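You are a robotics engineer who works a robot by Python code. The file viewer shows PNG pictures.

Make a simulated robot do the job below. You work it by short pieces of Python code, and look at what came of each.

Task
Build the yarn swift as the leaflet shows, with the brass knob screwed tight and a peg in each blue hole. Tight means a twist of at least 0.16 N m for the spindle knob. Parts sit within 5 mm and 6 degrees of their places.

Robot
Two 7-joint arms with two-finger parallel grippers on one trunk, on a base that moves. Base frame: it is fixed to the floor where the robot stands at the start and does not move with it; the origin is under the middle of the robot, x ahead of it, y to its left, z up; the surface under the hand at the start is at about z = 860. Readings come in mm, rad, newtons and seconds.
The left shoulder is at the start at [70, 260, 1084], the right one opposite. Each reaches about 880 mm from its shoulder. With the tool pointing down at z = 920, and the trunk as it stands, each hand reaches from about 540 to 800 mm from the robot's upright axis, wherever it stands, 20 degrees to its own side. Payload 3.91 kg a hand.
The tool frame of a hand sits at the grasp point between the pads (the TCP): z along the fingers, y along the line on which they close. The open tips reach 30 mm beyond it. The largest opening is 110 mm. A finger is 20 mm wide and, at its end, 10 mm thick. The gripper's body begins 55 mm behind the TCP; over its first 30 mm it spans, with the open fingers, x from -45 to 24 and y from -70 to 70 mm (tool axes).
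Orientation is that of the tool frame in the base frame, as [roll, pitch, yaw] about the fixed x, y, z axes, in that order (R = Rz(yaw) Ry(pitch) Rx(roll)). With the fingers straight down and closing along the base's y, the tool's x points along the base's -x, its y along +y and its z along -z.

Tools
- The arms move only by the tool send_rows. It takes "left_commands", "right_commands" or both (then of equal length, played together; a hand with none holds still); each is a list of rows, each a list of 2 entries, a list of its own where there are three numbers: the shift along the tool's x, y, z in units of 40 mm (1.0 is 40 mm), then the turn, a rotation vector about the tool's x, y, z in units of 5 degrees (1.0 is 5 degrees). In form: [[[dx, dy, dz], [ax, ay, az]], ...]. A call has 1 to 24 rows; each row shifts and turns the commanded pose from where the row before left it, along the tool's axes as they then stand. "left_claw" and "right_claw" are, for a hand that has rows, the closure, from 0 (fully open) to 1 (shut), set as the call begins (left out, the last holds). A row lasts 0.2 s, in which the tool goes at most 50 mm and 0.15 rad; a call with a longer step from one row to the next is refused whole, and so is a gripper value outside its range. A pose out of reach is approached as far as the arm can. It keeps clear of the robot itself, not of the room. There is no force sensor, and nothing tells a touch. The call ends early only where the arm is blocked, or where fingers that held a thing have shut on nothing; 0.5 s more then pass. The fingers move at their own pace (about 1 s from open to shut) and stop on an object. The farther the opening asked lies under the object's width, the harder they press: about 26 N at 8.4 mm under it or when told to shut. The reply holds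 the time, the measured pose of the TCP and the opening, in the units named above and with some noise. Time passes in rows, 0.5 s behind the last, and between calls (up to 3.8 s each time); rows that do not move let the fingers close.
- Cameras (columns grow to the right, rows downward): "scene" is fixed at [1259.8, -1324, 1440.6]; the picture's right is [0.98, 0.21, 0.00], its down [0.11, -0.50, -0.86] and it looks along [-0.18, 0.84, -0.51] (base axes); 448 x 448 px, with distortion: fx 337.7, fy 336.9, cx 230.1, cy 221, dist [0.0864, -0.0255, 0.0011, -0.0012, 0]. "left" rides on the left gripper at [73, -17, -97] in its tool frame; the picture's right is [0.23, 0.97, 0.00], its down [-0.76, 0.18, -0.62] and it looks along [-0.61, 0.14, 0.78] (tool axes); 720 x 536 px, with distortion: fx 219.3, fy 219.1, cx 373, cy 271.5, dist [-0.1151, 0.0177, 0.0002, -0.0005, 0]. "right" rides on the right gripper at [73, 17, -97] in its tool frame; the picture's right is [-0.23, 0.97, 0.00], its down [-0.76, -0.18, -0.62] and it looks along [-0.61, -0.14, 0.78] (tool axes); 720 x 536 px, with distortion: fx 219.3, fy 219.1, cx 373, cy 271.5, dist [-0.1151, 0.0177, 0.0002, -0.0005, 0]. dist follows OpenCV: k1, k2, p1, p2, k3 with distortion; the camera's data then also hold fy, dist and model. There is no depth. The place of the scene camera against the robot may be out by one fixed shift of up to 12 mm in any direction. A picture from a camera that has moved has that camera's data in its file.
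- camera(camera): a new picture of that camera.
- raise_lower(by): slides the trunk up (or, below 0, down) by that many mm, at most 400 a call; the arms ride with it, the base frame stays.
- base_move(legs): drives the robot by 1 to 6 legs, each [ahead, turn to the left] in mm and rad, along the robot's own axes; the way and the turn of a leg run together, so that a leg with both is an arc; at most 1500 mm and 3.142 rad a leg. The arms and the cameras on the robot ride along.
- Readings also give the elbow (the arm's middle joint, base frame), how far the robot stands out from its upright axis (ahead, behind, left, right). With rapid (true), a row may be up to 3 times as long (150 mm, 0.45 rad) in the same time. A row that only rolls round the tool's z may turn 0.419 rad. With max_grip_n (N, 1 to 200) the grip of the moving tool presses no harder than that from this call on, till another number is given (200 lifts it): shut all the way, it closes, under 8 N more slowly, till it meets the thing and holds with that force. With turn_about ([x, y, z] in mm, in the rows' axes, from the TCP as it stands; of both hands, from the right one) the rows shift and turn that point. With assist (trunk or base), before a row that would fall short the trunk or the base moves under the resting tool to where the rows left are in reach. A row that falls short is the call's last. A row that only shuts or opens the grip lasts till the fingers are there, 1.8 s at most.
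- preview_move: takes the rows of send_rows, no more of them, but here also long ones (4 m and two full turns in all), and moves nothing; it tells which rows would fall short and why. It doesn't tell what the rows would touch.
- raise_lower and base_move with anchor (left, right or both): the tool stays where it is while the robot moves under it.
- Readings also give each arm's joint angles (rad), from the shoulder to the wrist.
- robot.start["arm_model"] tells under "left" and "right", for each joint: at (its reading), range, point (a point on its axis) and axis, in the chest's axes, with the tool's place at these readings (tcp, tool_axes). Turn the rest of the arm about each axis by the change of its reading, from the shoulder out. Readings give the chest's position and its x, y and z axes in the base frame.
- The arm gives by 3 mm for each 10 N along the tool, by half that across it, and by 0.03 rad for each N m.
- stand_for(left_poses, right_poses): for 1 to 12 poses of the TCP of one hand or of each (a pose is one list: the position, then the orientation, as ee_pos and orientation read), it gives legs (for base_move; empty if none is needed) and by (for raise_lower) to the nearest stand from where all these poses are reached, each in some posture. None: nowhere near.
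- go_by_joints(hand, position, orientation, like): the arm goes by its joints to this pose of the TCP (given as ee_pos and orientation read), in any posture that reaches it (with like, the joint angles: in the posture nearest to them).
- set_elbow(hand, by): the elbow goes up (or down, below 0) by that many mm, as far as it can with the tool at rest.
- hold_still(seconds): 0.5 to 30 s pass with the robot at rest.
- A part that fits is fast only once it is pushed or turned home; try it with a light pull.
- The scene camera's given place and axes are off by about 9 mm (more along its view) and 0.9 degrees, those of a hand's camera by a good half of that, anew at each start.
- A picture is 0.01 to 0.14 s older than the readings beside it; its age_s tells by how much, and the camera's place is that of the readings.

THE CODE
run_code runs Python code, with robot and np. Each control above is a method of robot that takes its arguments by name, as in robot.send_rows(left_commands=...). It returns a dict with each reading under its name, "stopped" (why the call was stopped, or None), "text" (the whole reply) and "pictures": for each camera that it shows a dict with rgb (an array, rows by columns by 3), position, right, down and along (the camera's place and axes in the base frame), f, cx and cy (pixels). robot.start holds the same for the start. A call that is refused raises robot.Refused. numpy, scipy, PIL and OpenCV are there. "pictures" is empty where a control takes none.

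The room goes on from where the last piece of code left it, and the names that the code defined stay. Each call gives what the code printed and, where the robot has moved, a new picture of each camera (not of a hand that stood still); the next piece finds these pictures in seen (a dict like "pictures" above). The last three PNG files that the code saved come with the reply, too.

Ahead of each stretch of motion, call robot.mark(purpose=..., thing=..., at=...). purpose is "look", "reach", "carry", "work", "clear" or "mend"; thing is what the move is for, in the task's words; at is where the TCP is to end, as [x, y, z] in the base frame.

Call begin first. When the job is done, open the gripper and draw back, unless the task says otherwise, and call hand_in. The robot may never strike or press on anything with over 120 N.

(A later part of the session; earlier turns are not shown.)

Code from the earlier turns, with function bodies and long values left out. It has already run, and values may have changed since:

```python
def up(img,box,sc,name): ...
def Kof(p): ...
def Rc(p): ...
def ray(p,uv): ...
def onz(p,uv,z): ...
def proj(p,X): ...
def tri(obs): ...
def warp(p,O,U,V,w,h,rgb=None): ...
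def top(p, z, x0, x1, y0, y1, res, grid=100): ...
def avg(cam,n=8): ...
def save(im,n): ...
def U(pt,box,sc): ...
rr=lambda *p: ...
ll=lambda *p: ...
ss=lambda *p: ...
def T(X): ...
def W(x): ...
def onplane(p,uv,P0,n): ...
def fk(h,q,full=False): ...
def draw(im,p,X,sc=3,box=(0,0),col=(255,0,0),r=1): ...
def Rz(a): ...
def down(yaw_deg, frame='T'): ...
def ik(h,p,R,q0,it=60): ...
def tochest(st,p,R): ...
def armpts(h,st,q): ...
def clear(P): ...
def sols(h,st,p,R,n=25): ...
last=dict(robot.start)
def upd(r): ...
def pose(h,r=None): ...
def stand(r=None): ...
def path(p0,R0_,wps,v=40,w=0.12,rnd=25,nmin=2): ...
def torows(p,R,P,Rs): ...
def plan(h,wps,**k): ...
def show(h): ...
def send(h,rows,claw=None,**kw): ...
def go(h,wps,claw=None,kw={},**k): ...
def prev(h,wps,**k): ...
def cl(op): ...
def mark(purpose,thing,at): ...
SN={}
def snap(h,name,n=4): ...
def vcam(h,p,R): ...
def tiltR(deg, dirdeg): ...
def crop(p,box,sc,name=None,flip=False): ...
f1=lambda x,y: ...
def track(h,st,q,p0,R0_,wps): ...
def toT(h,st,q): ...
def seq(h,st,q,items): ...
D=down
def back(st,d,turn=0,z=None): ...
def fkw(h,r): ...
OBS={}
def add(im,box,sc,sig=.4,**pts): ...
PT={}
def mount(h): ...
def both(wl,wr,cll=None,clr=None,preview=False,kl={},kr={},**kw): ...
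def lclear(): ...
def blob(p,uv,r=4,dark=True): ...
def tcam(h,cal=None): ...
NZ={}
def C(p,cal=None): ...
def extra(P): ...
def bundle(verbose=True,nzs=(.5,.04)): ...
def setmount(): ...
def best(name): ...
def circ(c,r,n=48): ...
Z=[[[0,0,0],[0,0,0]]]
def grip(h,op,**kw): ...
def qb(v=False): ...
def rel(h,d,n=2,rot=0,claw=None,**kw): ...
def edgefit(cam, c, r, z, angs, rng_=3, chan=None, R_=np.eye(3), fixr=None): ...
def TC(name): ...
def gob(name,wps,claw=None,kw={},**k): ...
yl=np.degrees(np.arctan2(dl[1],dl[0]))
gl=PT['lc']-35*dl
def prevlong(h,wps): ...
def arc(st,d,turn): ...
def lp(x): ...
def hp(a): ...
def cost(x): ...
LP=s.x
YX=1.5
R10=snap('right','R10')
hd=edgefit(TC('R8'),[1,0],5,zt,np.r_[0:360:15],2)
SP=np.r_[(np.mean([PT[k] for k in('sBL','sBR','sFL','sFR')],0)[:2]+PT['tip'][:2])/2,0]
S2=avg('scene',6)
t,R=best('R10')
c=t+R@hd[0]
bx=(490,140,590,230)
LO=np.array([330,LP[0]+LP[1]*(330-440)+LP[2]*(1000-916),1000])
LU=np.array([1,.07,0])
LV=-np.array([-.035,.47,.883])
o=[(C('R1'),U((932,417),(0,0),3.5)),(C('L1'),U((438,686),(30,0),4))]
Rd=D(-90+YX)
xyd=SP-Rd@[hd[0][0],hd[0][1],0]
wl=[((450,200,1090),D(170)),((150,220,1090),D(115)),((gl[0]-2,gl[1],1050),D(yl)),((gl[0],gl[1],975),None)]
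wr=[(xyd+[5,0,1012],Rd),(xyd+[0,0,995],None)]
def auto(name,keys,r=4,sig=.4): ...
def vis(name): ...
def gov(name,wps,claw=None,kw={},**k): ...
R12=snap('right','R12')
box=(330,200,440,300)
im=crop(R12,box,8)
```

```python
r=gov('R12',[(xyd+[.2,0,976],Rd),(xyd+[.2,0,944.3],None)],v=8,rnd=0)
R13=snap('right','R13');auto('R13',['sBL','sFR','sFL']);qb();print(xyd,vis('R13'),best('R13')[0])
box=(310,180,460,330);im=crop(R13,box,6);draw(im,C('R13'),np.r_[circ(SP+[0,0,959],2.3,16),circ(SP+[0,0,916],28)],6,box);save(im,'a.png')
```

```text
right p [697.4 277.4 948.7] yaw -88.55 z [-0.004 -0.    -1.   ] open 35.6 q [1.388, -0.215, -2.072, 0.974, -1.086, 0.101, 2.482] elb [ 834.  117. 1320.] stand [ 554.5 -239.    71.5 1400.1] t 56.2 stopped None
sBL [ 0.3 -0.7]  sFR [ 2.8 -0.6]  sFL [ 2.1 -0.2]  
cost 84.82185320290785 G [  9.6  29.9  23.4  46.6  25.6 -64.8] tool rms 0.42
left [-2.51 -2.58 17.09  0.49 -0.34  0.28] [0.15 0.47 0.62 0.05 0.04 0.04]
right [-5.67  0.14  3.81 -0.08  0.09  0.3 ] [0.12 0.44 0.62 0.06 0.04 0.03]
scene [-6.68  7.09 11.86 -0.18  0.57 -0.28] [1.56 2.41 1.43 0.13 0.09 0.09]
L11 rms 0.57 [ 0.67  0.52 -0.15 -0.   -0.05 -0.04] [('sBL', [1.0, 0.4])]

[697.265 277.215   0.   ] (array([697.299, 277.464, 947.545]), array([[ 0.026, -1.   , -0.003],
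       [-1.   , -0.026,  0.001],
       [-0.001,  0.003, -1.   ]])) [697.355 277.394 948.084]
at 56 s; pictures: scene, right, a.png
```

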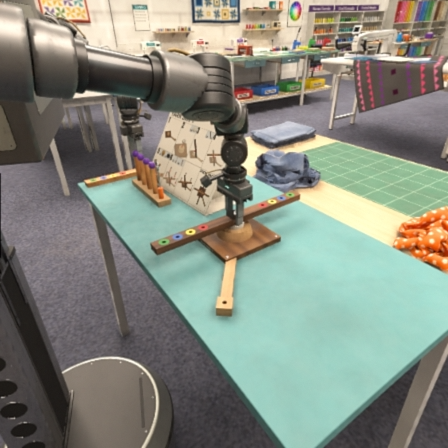

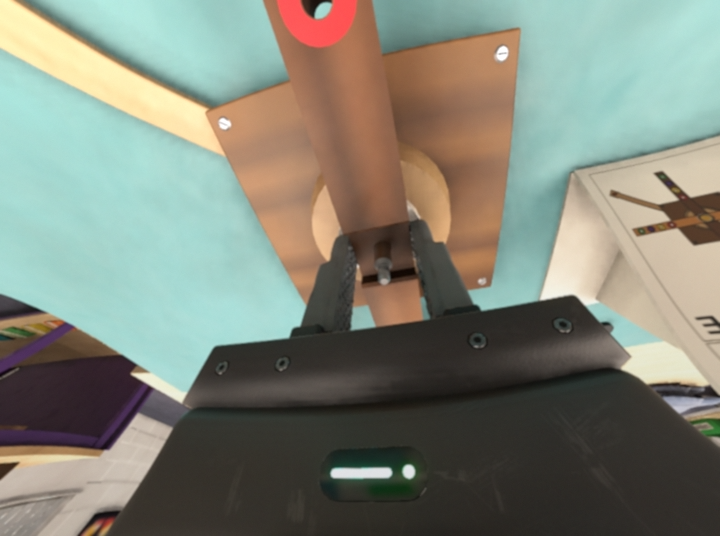

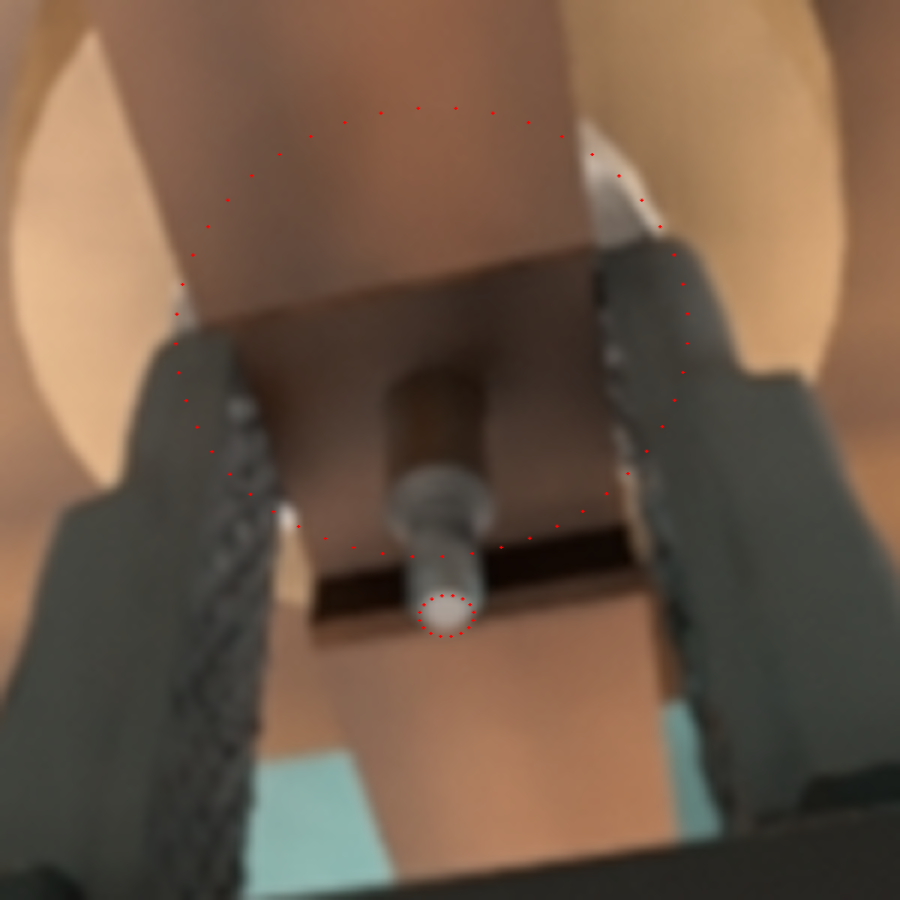

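```python
add('R13',(310,180),6,tip=(446,613));add('R12',(330,200),8,tip=(411,380))
auto('L15',['lc'],9);qb(['lc']);print(NZ['L15'],vis('L15')[0],best('L15')[0])
dl=PT['lb2']-PT['lb1'];yl=np.degrees(np.arctan2(dl[1],dl[0]));dl/=np.linalg.norm(dl);gl=PT['lc']-33*dl;gl[2]=893
p,R=pose('right');wr=[((699,277,1015),None),((1060,220,1060),None)];assert prevlong('right',wr)
b=Z*2+torows(p,R,*path(p,R,wr,v=40,rnd=14))
p,R=vis('L15');a=torows(p,R,*path(p,R,[(gl,D(yl))],v=20,nmin=len(b)));print(len(a),len(b))
mark('clear','dark arm',wr[-1][0])
r=upd(robot.send_rows(left_commands=a,right_commands=b,right_claw=cl(60)));show('left');show('right')
L16=snap('left','L16');R14=snap('right','R14');auto('L16',['lc'],12);qb(['lc']);print(gl,vis('L16')[0],best('L16')[0]);t,R=vis('L16');print(R.T@(PT['lc']-t))
```

```text
lc [ 1.1 -2.5]  
cost 89.49115594469122 G [  9.5  30.   23.2  46.7  25.6 -64.5] tool rms 0.43
left [-2.56 -2.65 17.35  0.49 -0.35  0.27] [0.15 0.47 0.62 0.05 0.04 0.03]
right [-5.62  0.07  4.04 -0.08  0.1   0.29] [0.12 0.44 0.62 0.06 0.04 0.03]
scene [-6.51  7.15 12.17 -0.18  0.57 -0.28] [1.56 2.41 1.42 0.13 0.09 0.09]
lc [ 40.3 277.  880.4] [0.4 0.4 0.9]
L11 rms 0.58 [ 0.71  0.55 -0.18 -0.   -0.06 -0.04] [('sBL', [1.1, 0.4])]

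[ 0.219  1.621  0.877  0.018 -0.012  0.007] [ 42.519 239.558 976.391] [ 41.883 239.459 975.79 ]
every row is in reach
14 14
left p [ 39.9 242.1 893. ] yaw 91.87 z [-0.004  0.004 -1.   ] open 61.8 q [1.154, 1.382, -2.096, 1.482, -0.63, -0.01, -1.098] elb [   7.  107. 1346.] stand [ 554.5 -238.2   71.5 1400.5] t 59.5 stopped None
right p [1059.3  220.2 1058.7] yaw -88.55 z [-0.004 -0.    -1.   ] open 59.8 q [1.672, 0.562, -2.114, 1.346, -1.11, 0.192, 2.026] elb [1100.    6. 1420.] stand [ 554.5 -238.2   71.5 1400.5] t 59.5 stopped None
lc [-0.9 -5.8] DROPPED 
cost 88.97587638300841 G [  9.5  30.   23.3  46.6  25.6 -64.5] tool rms 0.43
left [-2.57 -2.63 17.45  0.49 -0.34  0.27] [0.15 0.47 0.62 0.05 0.04 0.03]
right [-5.61  0.11  4.01 -0.08  0.11  0.29] [0.12 0.44 0.62 0.06 0.04 0.03]
scene [-6.49  7.14 12.2  -0.18  0.57 -0.28] [1.56 2.41 1.42 0.13 0.09 0.09]
lc [ 40.3 277.  880.4] [0.4 0.4 0.9]
L11 rms 0.58 [ 0.72  0.56 -0.23 -0.   -0.05 -0.04] [('sBL', [1.1, 0.4])]

[ 41.36  244.063 893.   ] [ 40.13  243.836 893.765] [ 40.003 243.067 893.14 ]
[33.122  1.227 13.487]
at 60 s; pictures: scene, right, left
```

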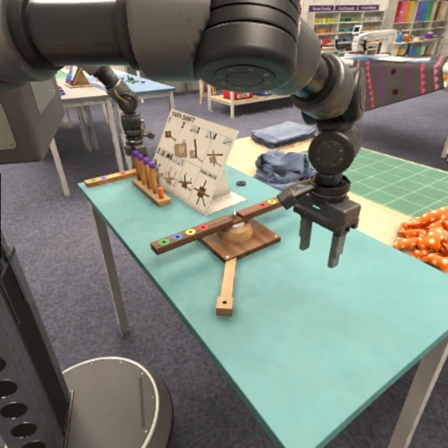

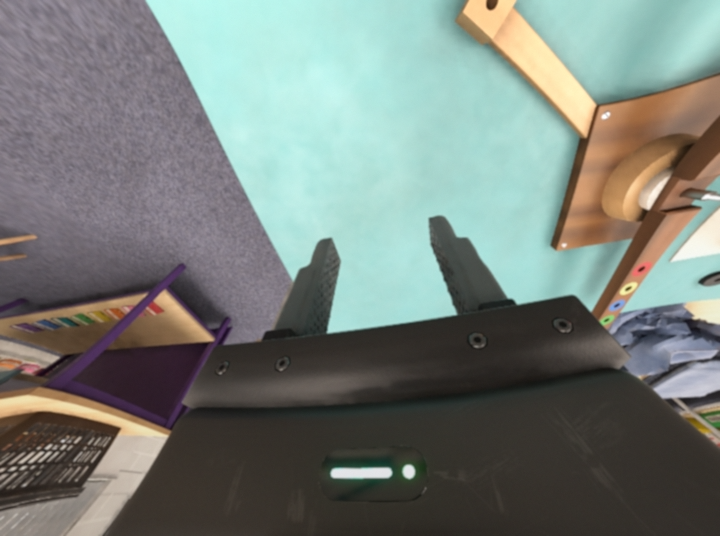

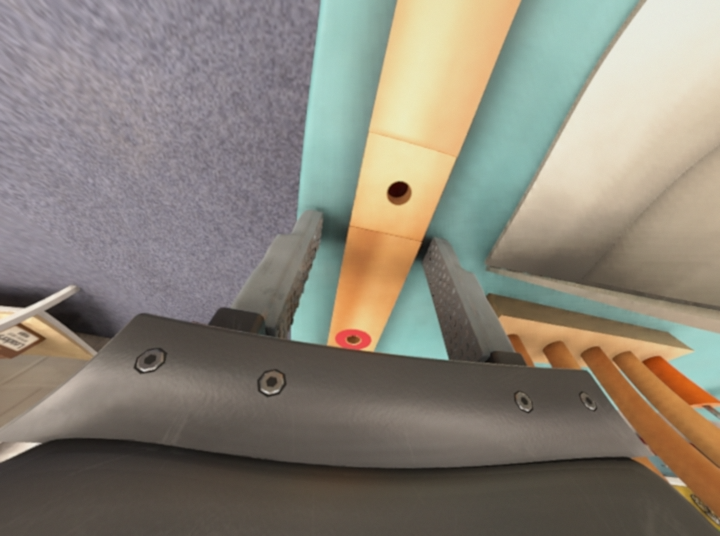

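```python
for nm in('L15','L16'):
    e=edgefit(C(nm),PT['lc'],5,PT['lc'][2],np.r_[0:360:15],2);print(e);OBS[nm,'lc']=(proj(C(nm),e[0]),.4)
e=edgefit(C('L15'),PT['lr1'],14.5,PT['lc'][2],np.r_[0:360:15],3);print(e);OBS['L15','lr1']=(proj(C('L15'),e[0]),.4)
qb(['lc']);print(NZ['L15'],NZ['L16'])
mark('reach','light arm',gl)
r=grip('left',0,max_grip_n=24)
L17=snap('left','L17')
mark('carry','light arm',(730,278,948))
r=rel('left',(0,0,15),3)
L18=snap('left','L18');box=(300,0,540,360)
save(np.hstack([crop(L17,box,3),crop(L18,box,3)]),'a.png')
zl=vis('L16')[0][2]-PT['lc'][2]
for nm in('L17','L18'):print(edgefit(TC(nm),[33,0],5,zl,np.r_[0:360:15],2),edgefit(TC(nm),[-77,0],14.5,zl,np.r_[-110:110:10],3,fixr=e[1]))
```

```text
(array([ 40.744, 276.991, 880.435]), np.float64(4.864642107970629), np.float64(0.12982855914812452))
(array([ 40.098, 277.975, 880.435]), np.float64(5.2198310913716135), np.float64(0.021721026546714928))
(array([ 44.262, 166.363, 880.435]), np.float64(13.182750922000015), np.float64(0.06724994683202379))
cost 86.3361966763905 G [  9.5  30.   23.3  46.6  25.6 -64.5] tool rms 0.44
left [-2.58 -2.64 17.52  0.5  -0.34  0.27] [0.14 0.47 0.61 0.05 0.04 0.03]
right [-5.59  0.1   4.08 -0.08  0.11  0.29] [0.12 0.44 0.62 0.06 0.04 0.03]
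scene [-6.51  7.19 12.24 -0.18  0.57 -0.29] [1.56 2.41 1.42 0.13 0.09 0.09]
lc [ 40.3 277.3 880.2] [0.3 0.3 0.8]
L11 rms 0.58 [ 0.74  0.56 -0.22 -0.   -0.06 -0.04] [('sBL', [1.1, 0.4])]

[ 0.123  1.05   0.482  0.017 -0.011  0.009] [-0.044  0.509  0.168  0.005  0.001 -0.   ]
left p [ 39.9 242.4 892.7] yaw 91.87 z [-0.002  0.006 -1.   ] open 35.6 q [1.152, 1.382, -2.096, 1.478, -0.627, -0.005, -1.1] elb [  10.  105. 1350.] stand [ 554.7 -238.5   71.5 1400.6] t 60.6 stopped None
left p [ 39.4 245.1 907.8] yaw 91.87 z [-0.002  0.002 -1.   ] open 35.6 q [1.189, 1.414, -2.077, 1.515, -0.684, -0.019, -1.107] elb [   2.  101. 1355.] stand [ 554.3 -238.2   71.5 1400.5] t 61.7 stopped None
(array([33.759, -0.152, 13.732]), np.float64(5.249177875087194), np.float64(0.03274121446502187)) (array([-78.519,  -0.473,  13.732]), np.float64(13.182750922000015), np.float64(0.13974043386640211))
(array([33.828, -0.204, 13.732]), np.float64(5.309627644383603), np.float64(0.044287881303448184)) (array([-78.502,  -0.467,  13.732]), np.float64(13.182750922000015), np.float64(0.16166826738446627))
at 62 s; pictures: scene, left, a.png
```

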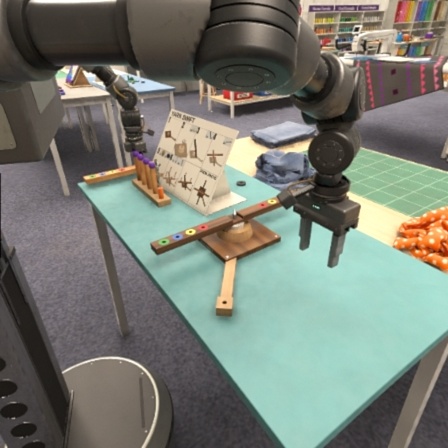

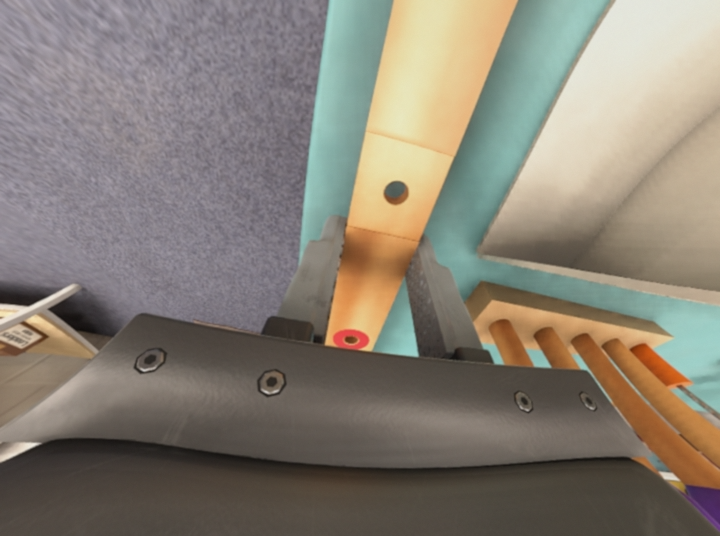

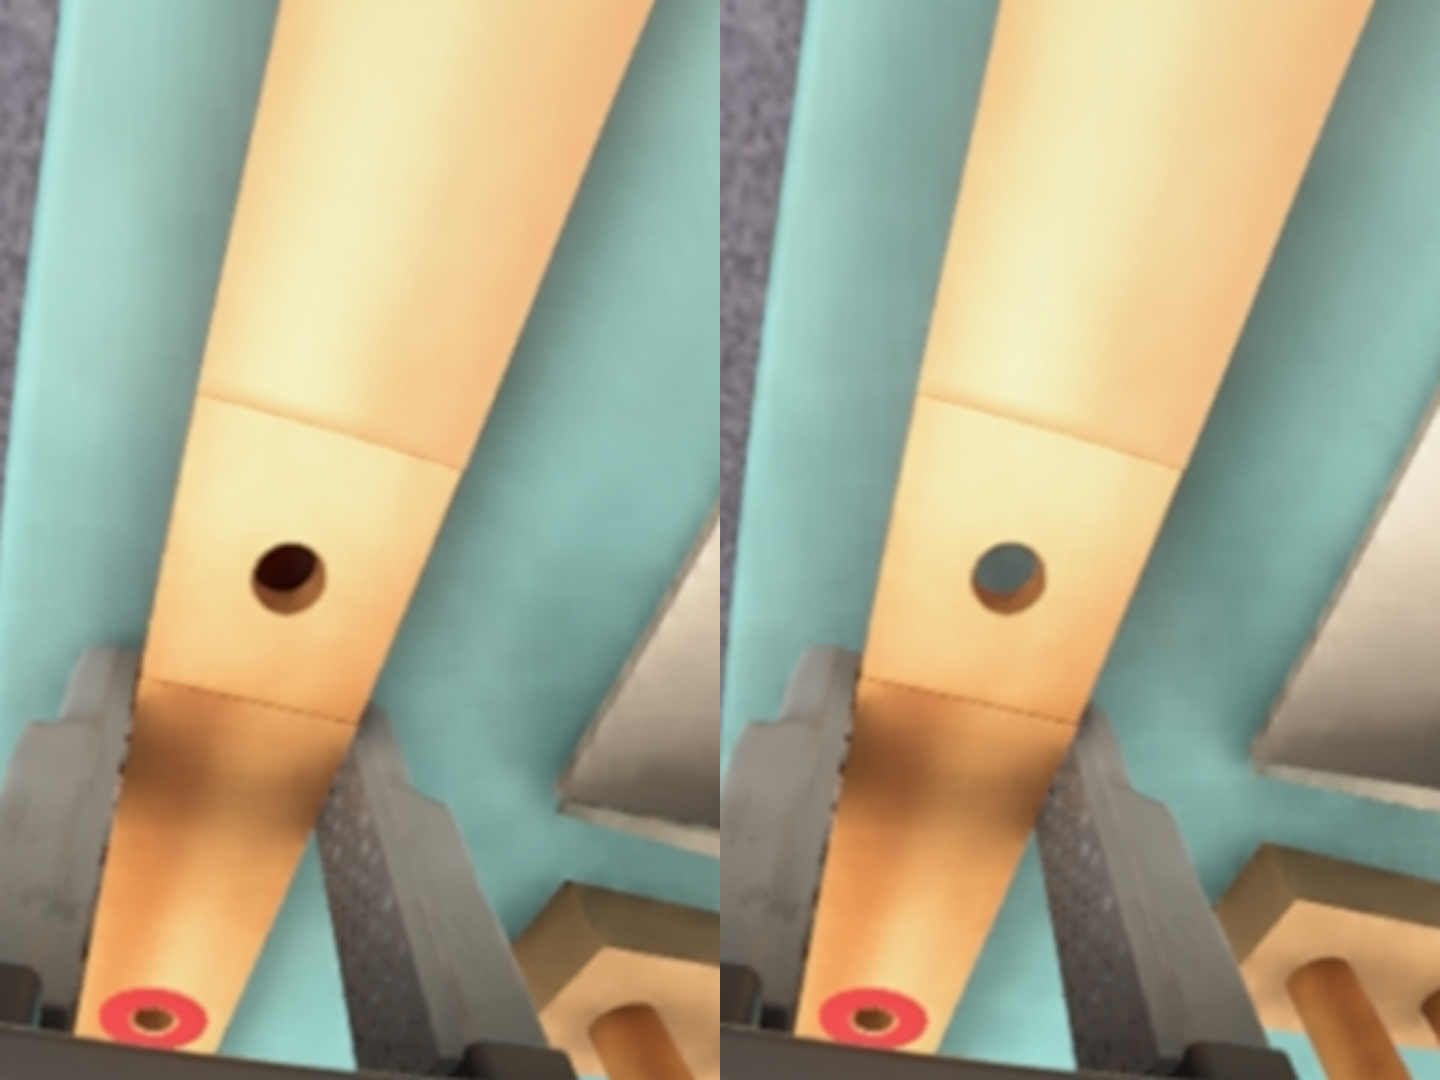

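```python
from scipy.spatial import cKDTree
def boxpts(lo,hi,st_=10):
    g=np.meshgrid(*[np.linspace(a,b,max(2,int((b-a)/st_)+1)) for a,b in zip(lo,hi)]);return np.c_[[a.ravel() for a in g]].T
a_,b_=np.meshgrid(np.linspace(0,1,80),np.linspace(0,1,60));a_=a_.ravel()[:,None];b_=b_.ravel()[:,None]
LEAF=(1-b_)*((1-a_)*np.array([113,241,865])+a_*np.array([531,271,865]))+b_*((1-a_)*PT['fTL']+a_*PT['fTR'])
PEGS=np.r_[boxpts((145,184,880),(320,208,1002),6),boxpts((343,186,880),(372,206,1024),6)]
def body(st):
    return np.r_[boxpts((-190,-95,250),(-30,95,st[3]),20),boxpts((-150,-200,st[3]-230),(150,200,st[3]+80),20)]@Rz(np.radians(st[2])).T+[st[0],st[1],0]
HAND=np.r_[boxpts((-45,-70,-125),(24,70,-55)),boxpts((24,-45,-130),(100,10,-75)),boxpts((-10,-40,-55),(10,40,30))]
def sweep(h,wps,held,obst,**k):
    P,Rs=path(*pose(h),wps,nmin=80,**k);out={}
    for nm,X in obst.items():
        tr=cKDTree(X);out[nm]=[round(min(tr.query(H@R.T+p)[0].min() for p,R in zip(P,Rs))) for H in held]
    print(out);return out
S3=avg('scene',8);S3['hand']='scene'
def cross(cam,z,dirs=(90,),yaw=YX,rs=(-230,-190,-150,150,190,230),rb=2):
    for d in dirs:
        for s_ in rs:
            a=np.radians(d+yaw);X=SP+[s_*np.cos(a),s_*np.sin(a),z];uv0=proj(cam,X)
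            if not(np.all(np.isfinite(uv0)) and 5<uv0[0]<715 and 5<uv0[1]<340):continue
            uv=blob(cam,uv0,rb);print(d,s_,(uv-uv0).round(2),(onz(cam,uv,z)-X).round(1))
cross(C(S3),937.5,rs=(-230,-190,-150,-110,110,150));cross(C('R14'),937.5,rs=(110,150,190),rb=3)
BAR=boxpts((-226,-19,12),(294,19,32),8)
Rl=D(180+YX);hl=np.array([33.8,-.2,0]);xyl=SP-Rl@hl
wp=[((33,240,1000),None),((28,215,1085),D(110)),((110,205,1095),D(160)),((260,220,1095),Rl),((640,250,1090),None),(xyl+[0,-3,1030],None),(xyl+[0,0,995],None)]
tr_,Rr_=pose('right')
o=sweep('left',wp,[BAR,HAND],dict(leaf=LEAF,pegs=PEGS,body=body(stand()),rhand=HAND@Rr_.T+tr_),v=42,w=.13)
print(len(plan('left',wp,v=46,w=.14)));prevlong('left',wp+[(xyl+[0,0,946],None)])
```

```text
90 -230 [0.03 0.  ] [0.  0.1 0. ]
90 -190 [-0.13  0.04] [-0.  -0.4  0. ]
90 -150 [-0.14  0.  ] [-0.2 -0.3  0. ]
90 -110 [-0.04  0.  ] [-0.1 -0.1  0. ]
90 110 [-0.1   0.02] [-0.1 -0.3  0. ]
90 150 [-0.07 -0.46] [-2.6  1.9  0. ]
90 110 [-1.15  0.1 ] [ 1.9 -0.2  0. ]
90 150 [-1.01  0.2 ] [1.7 0.1 0. ]
90 190 [-0.8   0.02] [ 1.7 -0.4  0. ]
{'leaf': [27, 27], 'pegs': [30, 35], 'body': [190, 192], 'rhand': [77, 211]}
27
every row is in reach
at 62 s; pictures: scene
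```

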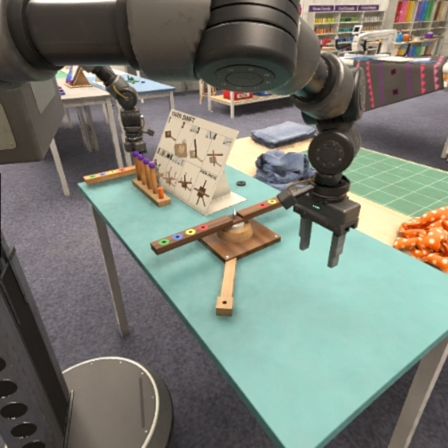

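```python
wp=[((33,238,1000),D(100)),((35,210,1085),D(120)),((135,205,1095),D(158)),((280,220,1095),Rl),((640,250,1090),None),(xyl+[0,0,1010],None)]
o=sweep('left',wp,[BAR,HAND],dict(leaf=LEAF,pegs=PEGS,body=body(stand()),rhand=HAND@Rr_.T+tr_),v=46,w=.14)
n=len(plan('left',wp,v=46,w=.14));print(n)
assert n<=24 and min(min(v) for v in o.values())>=22 and prevlong('left',wp)
r=go('left',wp,v=46,w=.14)
L19=snap('left','L19');auto('L19',['sBL','sBR','sFL','sFR']);qb();print(xyl,vis('L19'),best('L19')[0])
print(edgefit(TC('L19'),[33,0],5,zl,np.r_[0:360:15],2),edgefit(TC('L19'),[-77,0],14.5,zl,np.r_[-110:110:10],3,fixr=13.18))
save(top(C('L19'),937.5,600,800,60,500,.4,0),'a.png')
```

```text
{'leaf': [35, 26], 'pegs': [28, 34], 'body': [176, 190], 'rhand': [76, 211]}
24
every row is in reach
left p [ 732.3  276.3 1008.5] yaw -178.34 z [ 0.004  0.004 -1.   ] open 35.6 q [1.522, -0.12, -2.021, 1.166, -1.138, 0.122, 1.677] elb [ 518.  238. 1369.] stand [ 554.9 -236.1   71.5 1400.8] t 67.1 stopped None
sBL [ 1.9 -1.1]  sBR [ 0.5 -0.3]  sFR [ 0.  -0.8]  
cost 88.59835734452083 G [  9.5  30.   23.3  46.6  25.6 -64.5] tool rms 0.43
left [-2.66 -2.61 17.6   0.5  -0.35  0.27] [0.14 0.47 0.61 0.05 0.04 0.03]
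right [-5.6   0.11  4.06 -0.07  0.11  0.29] [0.12 0.44 0.62 0.06 0.04 0.03]
scene [-6.44  7.1  12.24 -0.17  0.57 -0.29] [1.56 2.41 1.42 0.13 0.09 0.09]
L11 rms 0.64 [ 0.84  0.55 -0.31 -0.   -0.06 -0.04] [('sBL', [1.2, 0.4])]

[731.032 278.543   0.   ] (array([ 732.993,  275.636, 1009.53 ]), array([[-1.   , -0.028,  0.003],
       [-0.028,  1.   ,  0.002],
       [-0.003,  0.002, -1.   ]])) [ 732.619  276.399 1009.287]
(array([33.303,  0.041, 13.732]), np.float64(4.963769871794586), np.float64(0.22439799472128197)) (array([-78.74 ,  -0.657,  13.732]), 13.18, np.float64(0.16713037936411101))
at 67 s; pictures: scene, left, a.png
```

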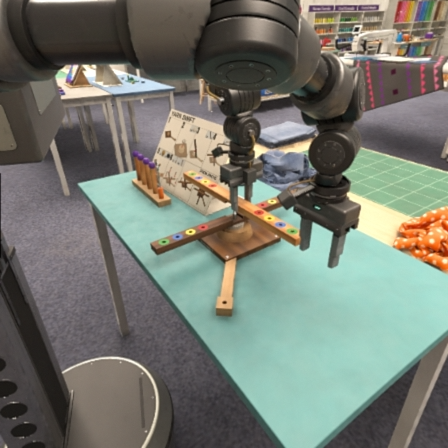

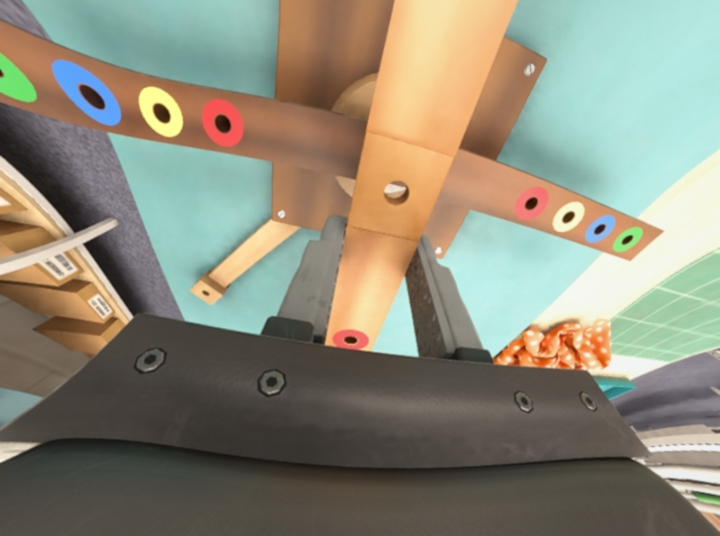

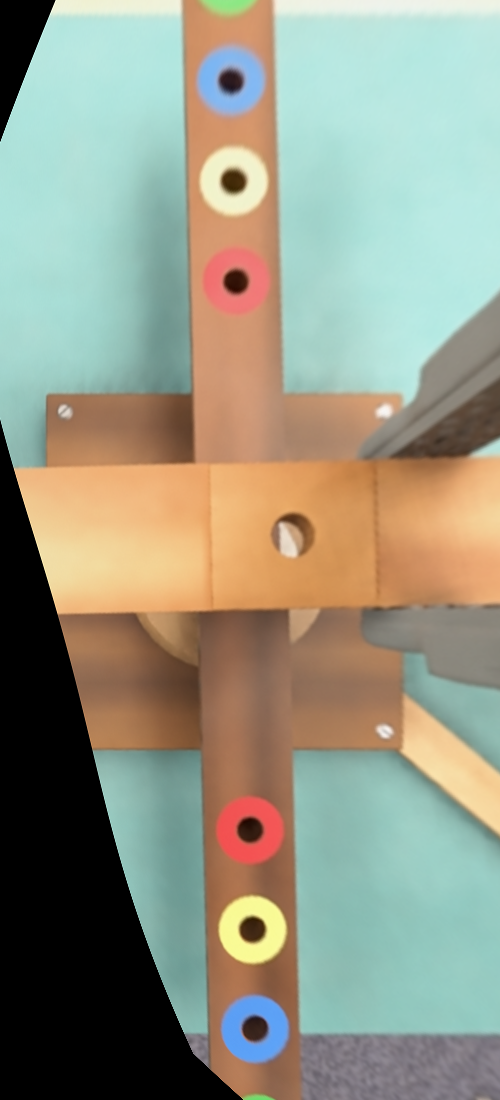

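```python
RAD=dict(r=110,y=150,b=190,g=230)
def ringpos(k,yaw=None,z=937.5):
    a=np.radians({'N':90,'S':270,'E':0,'W':180}[k[1]]+(YX if yaw is None else yaw));return SP+[RAD[k[2]]*np.cos(a),RAD[k[2]]*np.sin(a),z]
def rings(name,keys,store=True):
    c=C(name);out={}
    for k in keys:
        X=PT[k] if k in PT else ringpos(k)
        try:e=edgefit(c,X,13.3,X[2],np.r_[0:360:15],3)
        except Exception: print(k,'off');continue
        ok=e[2]<.25 and abs(e[1]-13.4)<.8;print(k,e[0].round(2),round(e[1],2),round(e[2],2),'' if ok else 'BAD')
        if ok:
            out[k]=e[0]
            if store:OBS[name,k]=(proj(c,e[0]),.3)
    return out
o=rings('L19',['aNr','aNy','aNb','aSr','aSy','aSb'])
r=gov('L19',[(xyl+[0,0,992],Rl),(xyl+[0,0,974.5],None)],v=9,rnd=0)
L20=snap('left','L20');auto('L20',['sBL','sBR','sFR']);o=rings('L20',['aNr','aNy','aNb','aSr','aSy']);qb();print(xyl,vis('L20'),best('L20')[0])
box=(350,150,450,240);im=crop(L20,box,8);draw(im,C('L20'),circ(SP+[0,0,959],2.3,16),8,box);save(im,'a.png')
```

```text
aNr [694.39 387.75 937.5 ] 13.5 0.05 
aNy [693.35 427.8  937.5 ] 13.68 0.07 
aNb [692.25 467.94 937.5 ] 13.66 0.05 
aSr [699.83 168.12 937.5 ] 13.49 0.04 
aSy [700.83 128.31 937.5 ] 13.53 0.05 
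aSb [701.87  88.55 937.5 ] 13.55 0.08 
left p [730.6 280.4 973.8] yaw -178.63 z [-0.008  0.006 -1.   ] open 35.6 q [1.454, -0.143, -2.063, 1.079, -1.1, 0.108, 1.627] elb [ 525.  233. 1343.] stand [ 555.5 -236.2   71.5 1401. ] t 68.7 stopped None
sBL [-1.   1.5]  sBR [15.1  1.1] DROPPED sFR [-0.6  0.4]  
aNr [695.44 386.69 937.5 ] 13.45 0.07 
aNy [694.3  426.49 937.5 ] 13.57 0.09 
aNb [693.29 466.23 937.5 ] 13.55 0.11 
aSr [701.02 167.95 937.5 ] 13.47 0.04 
aSy [702.08 128.19 937.5 ] 13.49 0.05 
cost 91.92843728584704 G [  9.5  30.   23.3  46.6  25.6 -64.5] tool rms 0.43
left [-2.57 -2.63 17.57  0.51 -0.35  0.27] [0.14 0.47 0.61 0.05 0.04 0.03]
right [-5.6   0.08  4.04 -0.07  0.11  0.29] [0.12 0.44 0.62 0.06 0.04 0.03]
scene [-6.45  7.09 12.21 -0.17  0.57 -0.29] [1.55 2.41 1.42 0.13 0.09 0.09]
L11 rms 0.63 [ 0.74  0.58 -0.28 -0.   -0.05 -0.04] [('sBL', [1.2, 0.5])]

[731.032 278.543   0.   ] (array([730.469, 278.913, 973.433]), array([[-1.   , -0.026, -0.005],
       [-0.026,  1.   ,  0.004],
       [ 0.005,  0.005, -1.   ]])) [730.42  279.777 973.685]
at 69 s; pictures: scene, left, a.png
```

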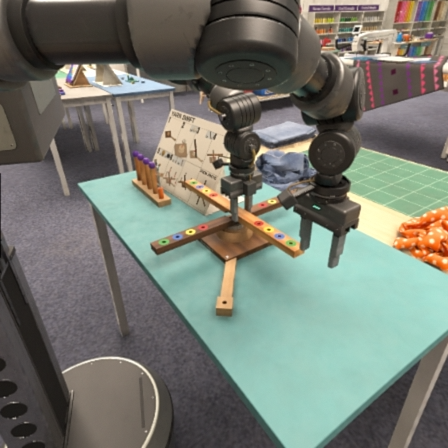

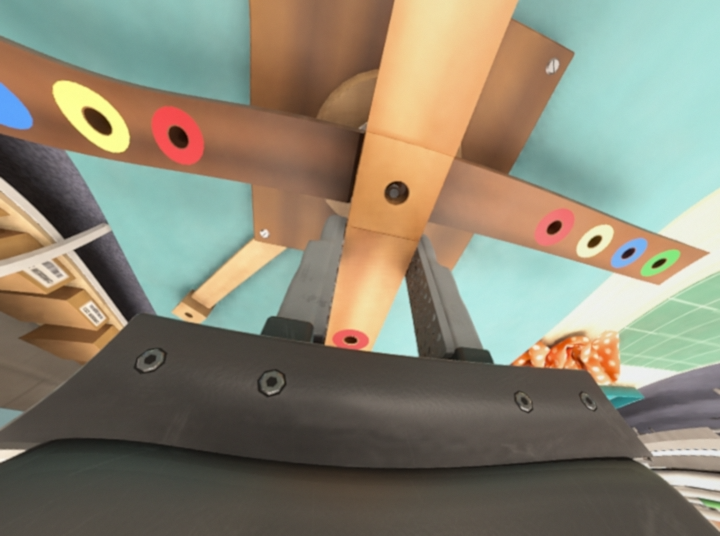

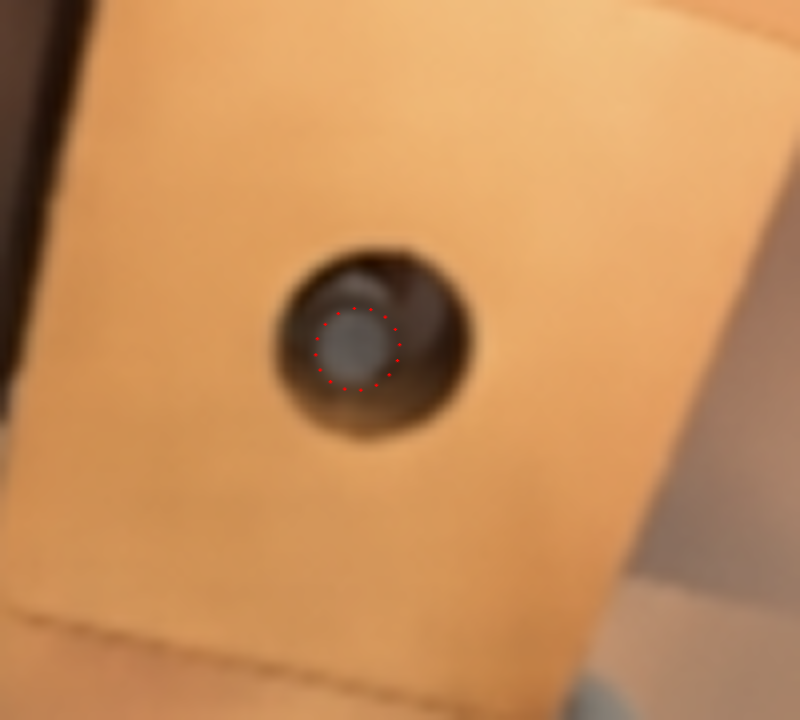

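```python
add('L20',(350,150),8,tip=(353,346))
r=gov('L20',[(xyl+[0,-.2,970],Rl),(xyl+[0,-.2,948.5],None)],v=6,rnd=0)
L21=snap('left','L21');auto('L21',['sBL','sFR']);qb();o=rings('L21',['aNr','aNy','aNb','aSr','aSy'],False);print(xyl,vis('L21'),best('L21')[0])
print(edgefit(TC('L21'),[-77,0],14.5,zl,np.r_[-110:110:10],3,fixr=13.18))
R15=snap('right','R15');crop(R15,(480,80,720,340),4,'a.png')
S4=avg('scene',8);S4['hand']='scene';crop(S4,(140,170,320,280),7,'b.png')
```

```text
left p [731.3 279.2 949.8] yaw -178.34 z [ 0.002 -0.001 -1.   ] open 35.6 q [1.405, -0.159, -2.084, 1.011, -1.068, 0.108, 1.59] elb [ 530.  227. 1328.] stand [ 555.4 -236.1   71.5 1401. ] t 70.0 stopped None
sBL [-1.5  0.7]  sFR [ 1.1 -1.4]  
cost 95.55227752298958 G [  9.5  30.   23.4  46.5  25.6 -64.6] tool rms 0.43
left [-2.57 -2.57 17.54  0.5  -0.35  0.28] [0.14 0.47 0.61 0.05 0.04 0.03]
right [-5.6   0.1   4.03 -0.06  0.11  0.29] [0.12 0.44 0.62 0.06 0.04 0.03]
scene [-6.44  7.12 12.17 -0.17  0.57 -0.29] [1.55 2.41 1.41 0.13 0.09 0.09]
L11 rms 0.63 [ 0.72  0.52 -0.2  -0.   -0.06 -0.04] [('sBL', [1.2, 0.5])]

aNr [695.21 392.26 934.47] 14.03 0.05 
aNy [694.11 433.98 934.36] 14.17 0.07 
aNb [693.15 476.62 933.88] 14.2 0.11 
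aSr [699.9  166.89 936.88] 13.62 0.05 
aSy off
[731.032 278.543   0.   ] (array([730.763, 278.937, 950.478]), array([[-1.   , -0.029,  0.001],
       [-0.029,  1.   , -0.001],
       [-0.001, -0.001, -1.   ]])) [731.    279.368 950.226]
(array([-78.767,  -0.606,  13.732]), 13.18, np.float64(0.1397509795760543))
at 70 s; pictures: scene, left, a.png, b.png
```

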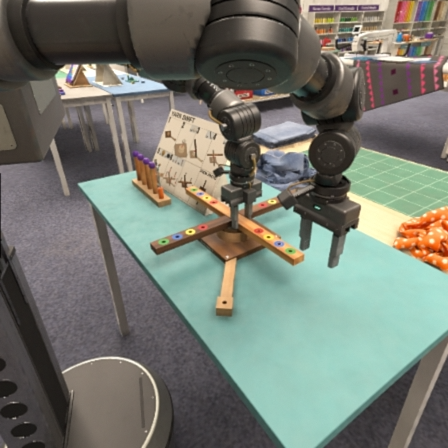

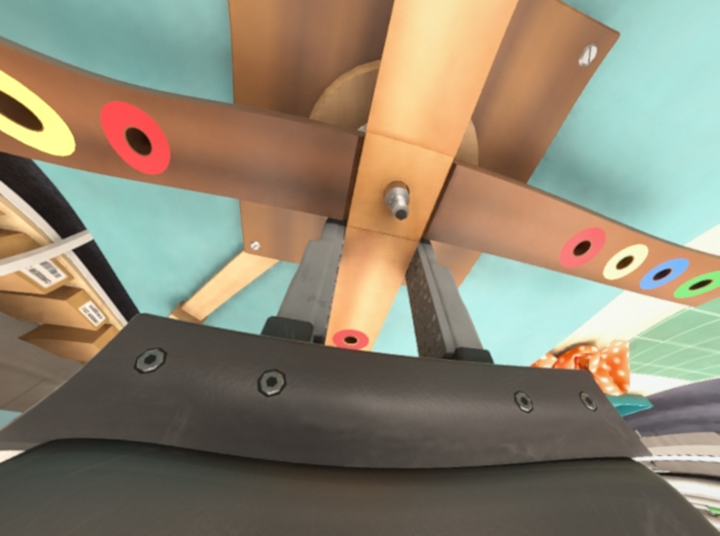

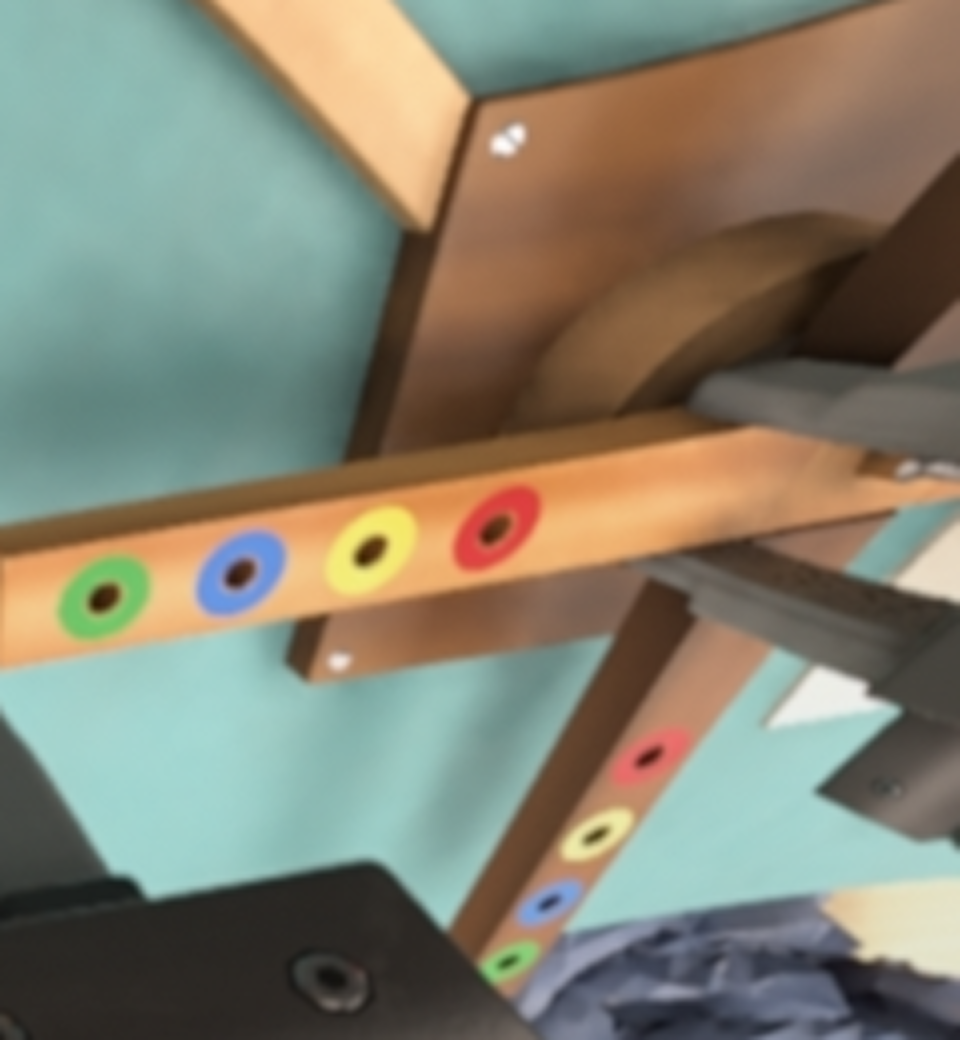

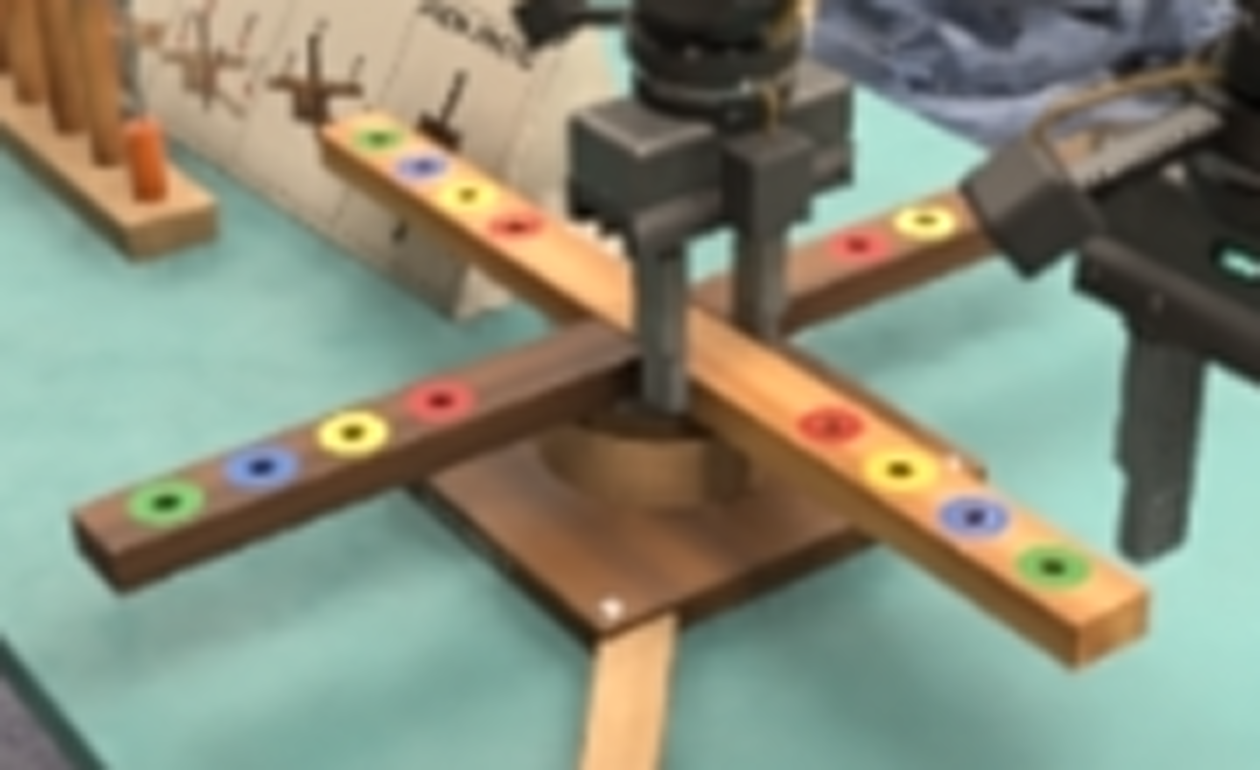

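```python
_ex=extra
def extra(P): return _ex(P)+[(P[k][2]-937.3)/.7 for k in P if len(k)==3 and k[1] in'NSEW' and k[2] in RAD]
wp=[((729,281,1005),None),((660,370,1025),None)];assert prevlong('left',wp)
mark('clear','light arm',wp[-1][0])
r=send('left',Z*2+plan('left',wp,v=32,rnd=12),cl(62))
L22=snap('left','L22');assert not r['stopped']
mark('reach','black washer',(390,530,892))
r=upd(robot.base_move(legs=[[152,float(np.radians(-3.5))]]));show('left');show('right');print(r['text'][-60:])
L23=snap('left','L23');save(L22['rgb'],'a.png')
wp=[((600,545,1025),D(180)),((392,533,1000),None)]
o=sweep('left',wp+[((390,530,892),None)],[HAND],dict(leaf=LEAF))
seq('left',stand(),np.array(last['left_joint angles']),[('b',wp),('b2',[((390,530,892),None)])]);prevlong('left',wp+[((390,530,892),None)])
```

```text
every row is in reach
left p [ 658.8  370.3 1024.7] yaw -178.63 z [ 0.003 -0.009 -1.   ] open 62.6 q [1.56, 0.033, -2.079, 1.056, -1.112, 0.239, 1.428] elb [ 463.  261. 1381.] stand [ 555.1 -236.3   71.5 1401.3] t 72.8 stopped None
left p [ 748.8  504.9 1022.1] yaw 178.05 z [ 0.002 -0.008 -1.   ] open 62.6 q [1.56, 0.033, -2.079, 1.054, -1.112, 0.239, 1.428] elb [ 548.  411. 1381.] stand [ 608.4  -93.9   68.  1401.7] t 74.7 stopped None
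right p [1138.9  331.  1056.2] yaw -92.05 z [-0.004 -0.003 -1.   ] open 59.8 q [1.684, 0.555, -2.14, 1.351, -1.089, 0.204, 2.04] elb [1163.  117. 1424.] stand [ 608.4  -93.9   68.  1401.7] t 74.7 stopped None
297, -0.0021], [-0.4297, 0.903, 0.0], [0.0019, 0.0009, 1.0]]
{'leaf': [47]}
   b 118 [ 1.63  0.87 -2.22  1.6  -0.97  0.02  1.1 ]
   b2 114 [ 1.38  0.77 -2.24  1.37 -0.76  0.01  1.03]
every row is in reach
at 75 s; pictures: scene, right, left, a.png
```

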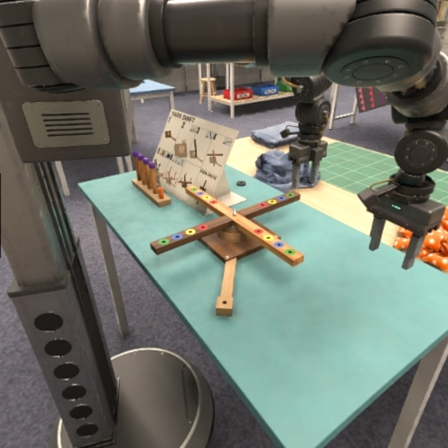

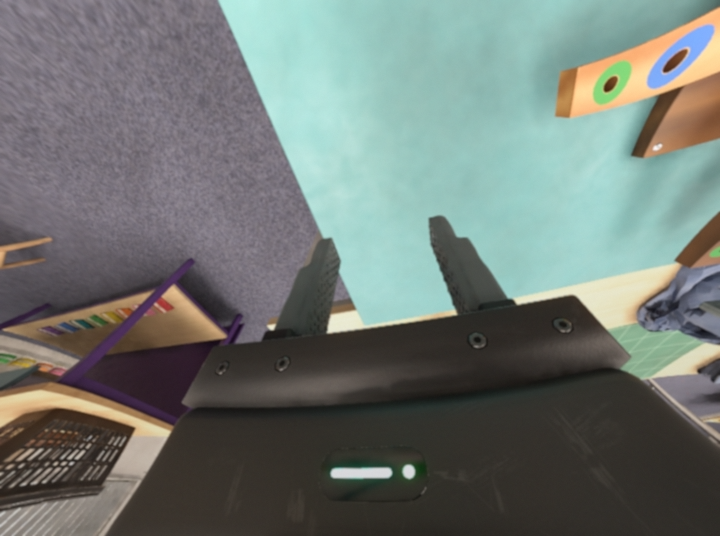

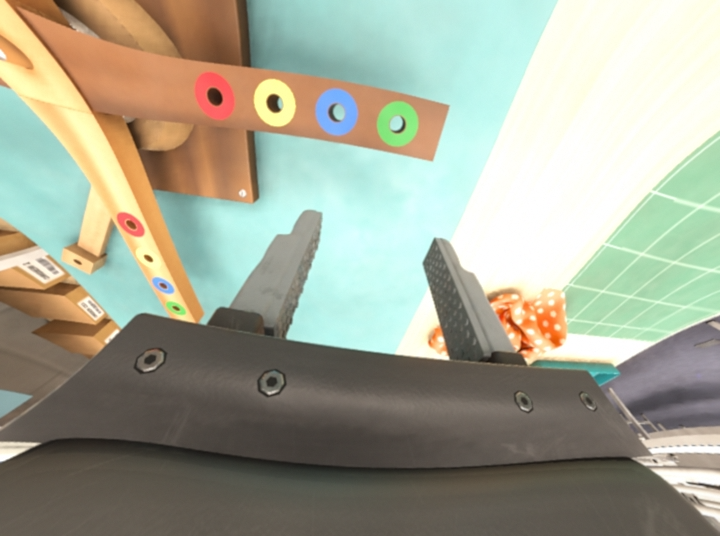

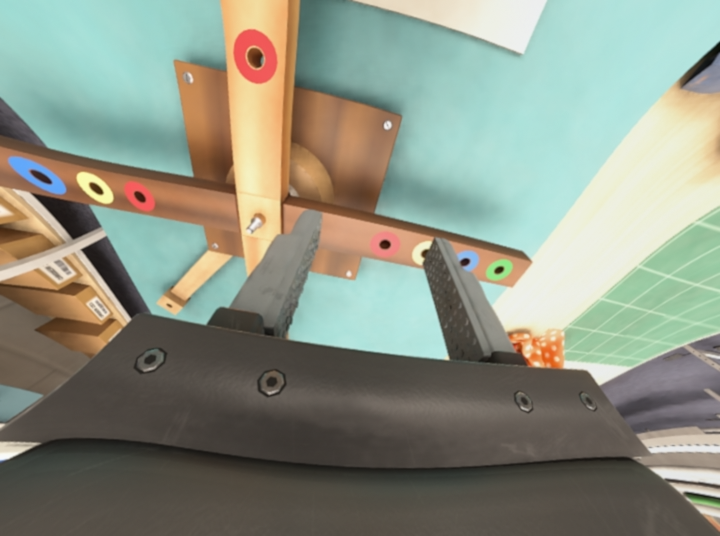

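```python
wp=[((600,545,1025),D(180)),((400,534,990),None),((390.3,530,915),None)]
r=go('left',wp,cl(60),v=36);print(lclear())
L24=snap('left','L24');print(best('L24'))
for z in(866,868,870):print(edgefit(C('L24'),PT['black'],19,z,np.r_[-80:80:10],3),edgefit(C('L24'),PT['black'],5,z,np.r_[0:360:15],2.5))
box=(300,160,460,300);im=crop(L24,box,7);b=PT['black']
for X in(circ(b,19),circ(b,5,16),circ(b-[0,0,7],19)):draw(im,C('L24'),X,7,box)
save(im,'a.png')
```

```text
left p [388.9 530.4 915.6] yaw 179.94 z [ 0.004 -0.002 -1.   ] open 59.4 q [1.396, 0.812, -2.154, 1.405, -0.852, -0.009, 1.011] elb [ 252.  413. 1338.] stand [ 606.3  -96.    68.1 1402.1] t 77.9 stopped None
116.60959340187303
(array([389.112, 530.257, 915.839]), array([[-1.   ,  0.   ,  0.002],
       [ 0.   ,  1.   , -0.002],
       [-0.002, -0.002, -1.   ]]))
(array([391.504, 530.762, 866.   ]), np.float64(20.32045199346228), np.float64(0.026860620591556028)) (array([391.387, 530.779, 866.   ]), np.float64(6.147650361839785), np.float64(0.04166768336853499))
(array([390.513, 530.479, 868.   ]), np.float64(20.010126486920385), np.float64(0.03450647781415839)) (array([390.383, 530.53 , 868.   ]), np.float64(6.056944507957041), np.float64(0.05698998790868748))
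(array([389.531, 530.198, 870.   ]), np.float64(19.68774495085283), np.float64(0.03306235406156155)) (array([389.393, 530.247, 870.   ]), np.float64(5.963767644455493), np.float64(0.051601747093497075))
at 78 s; pictures: scene, left, a.png
```

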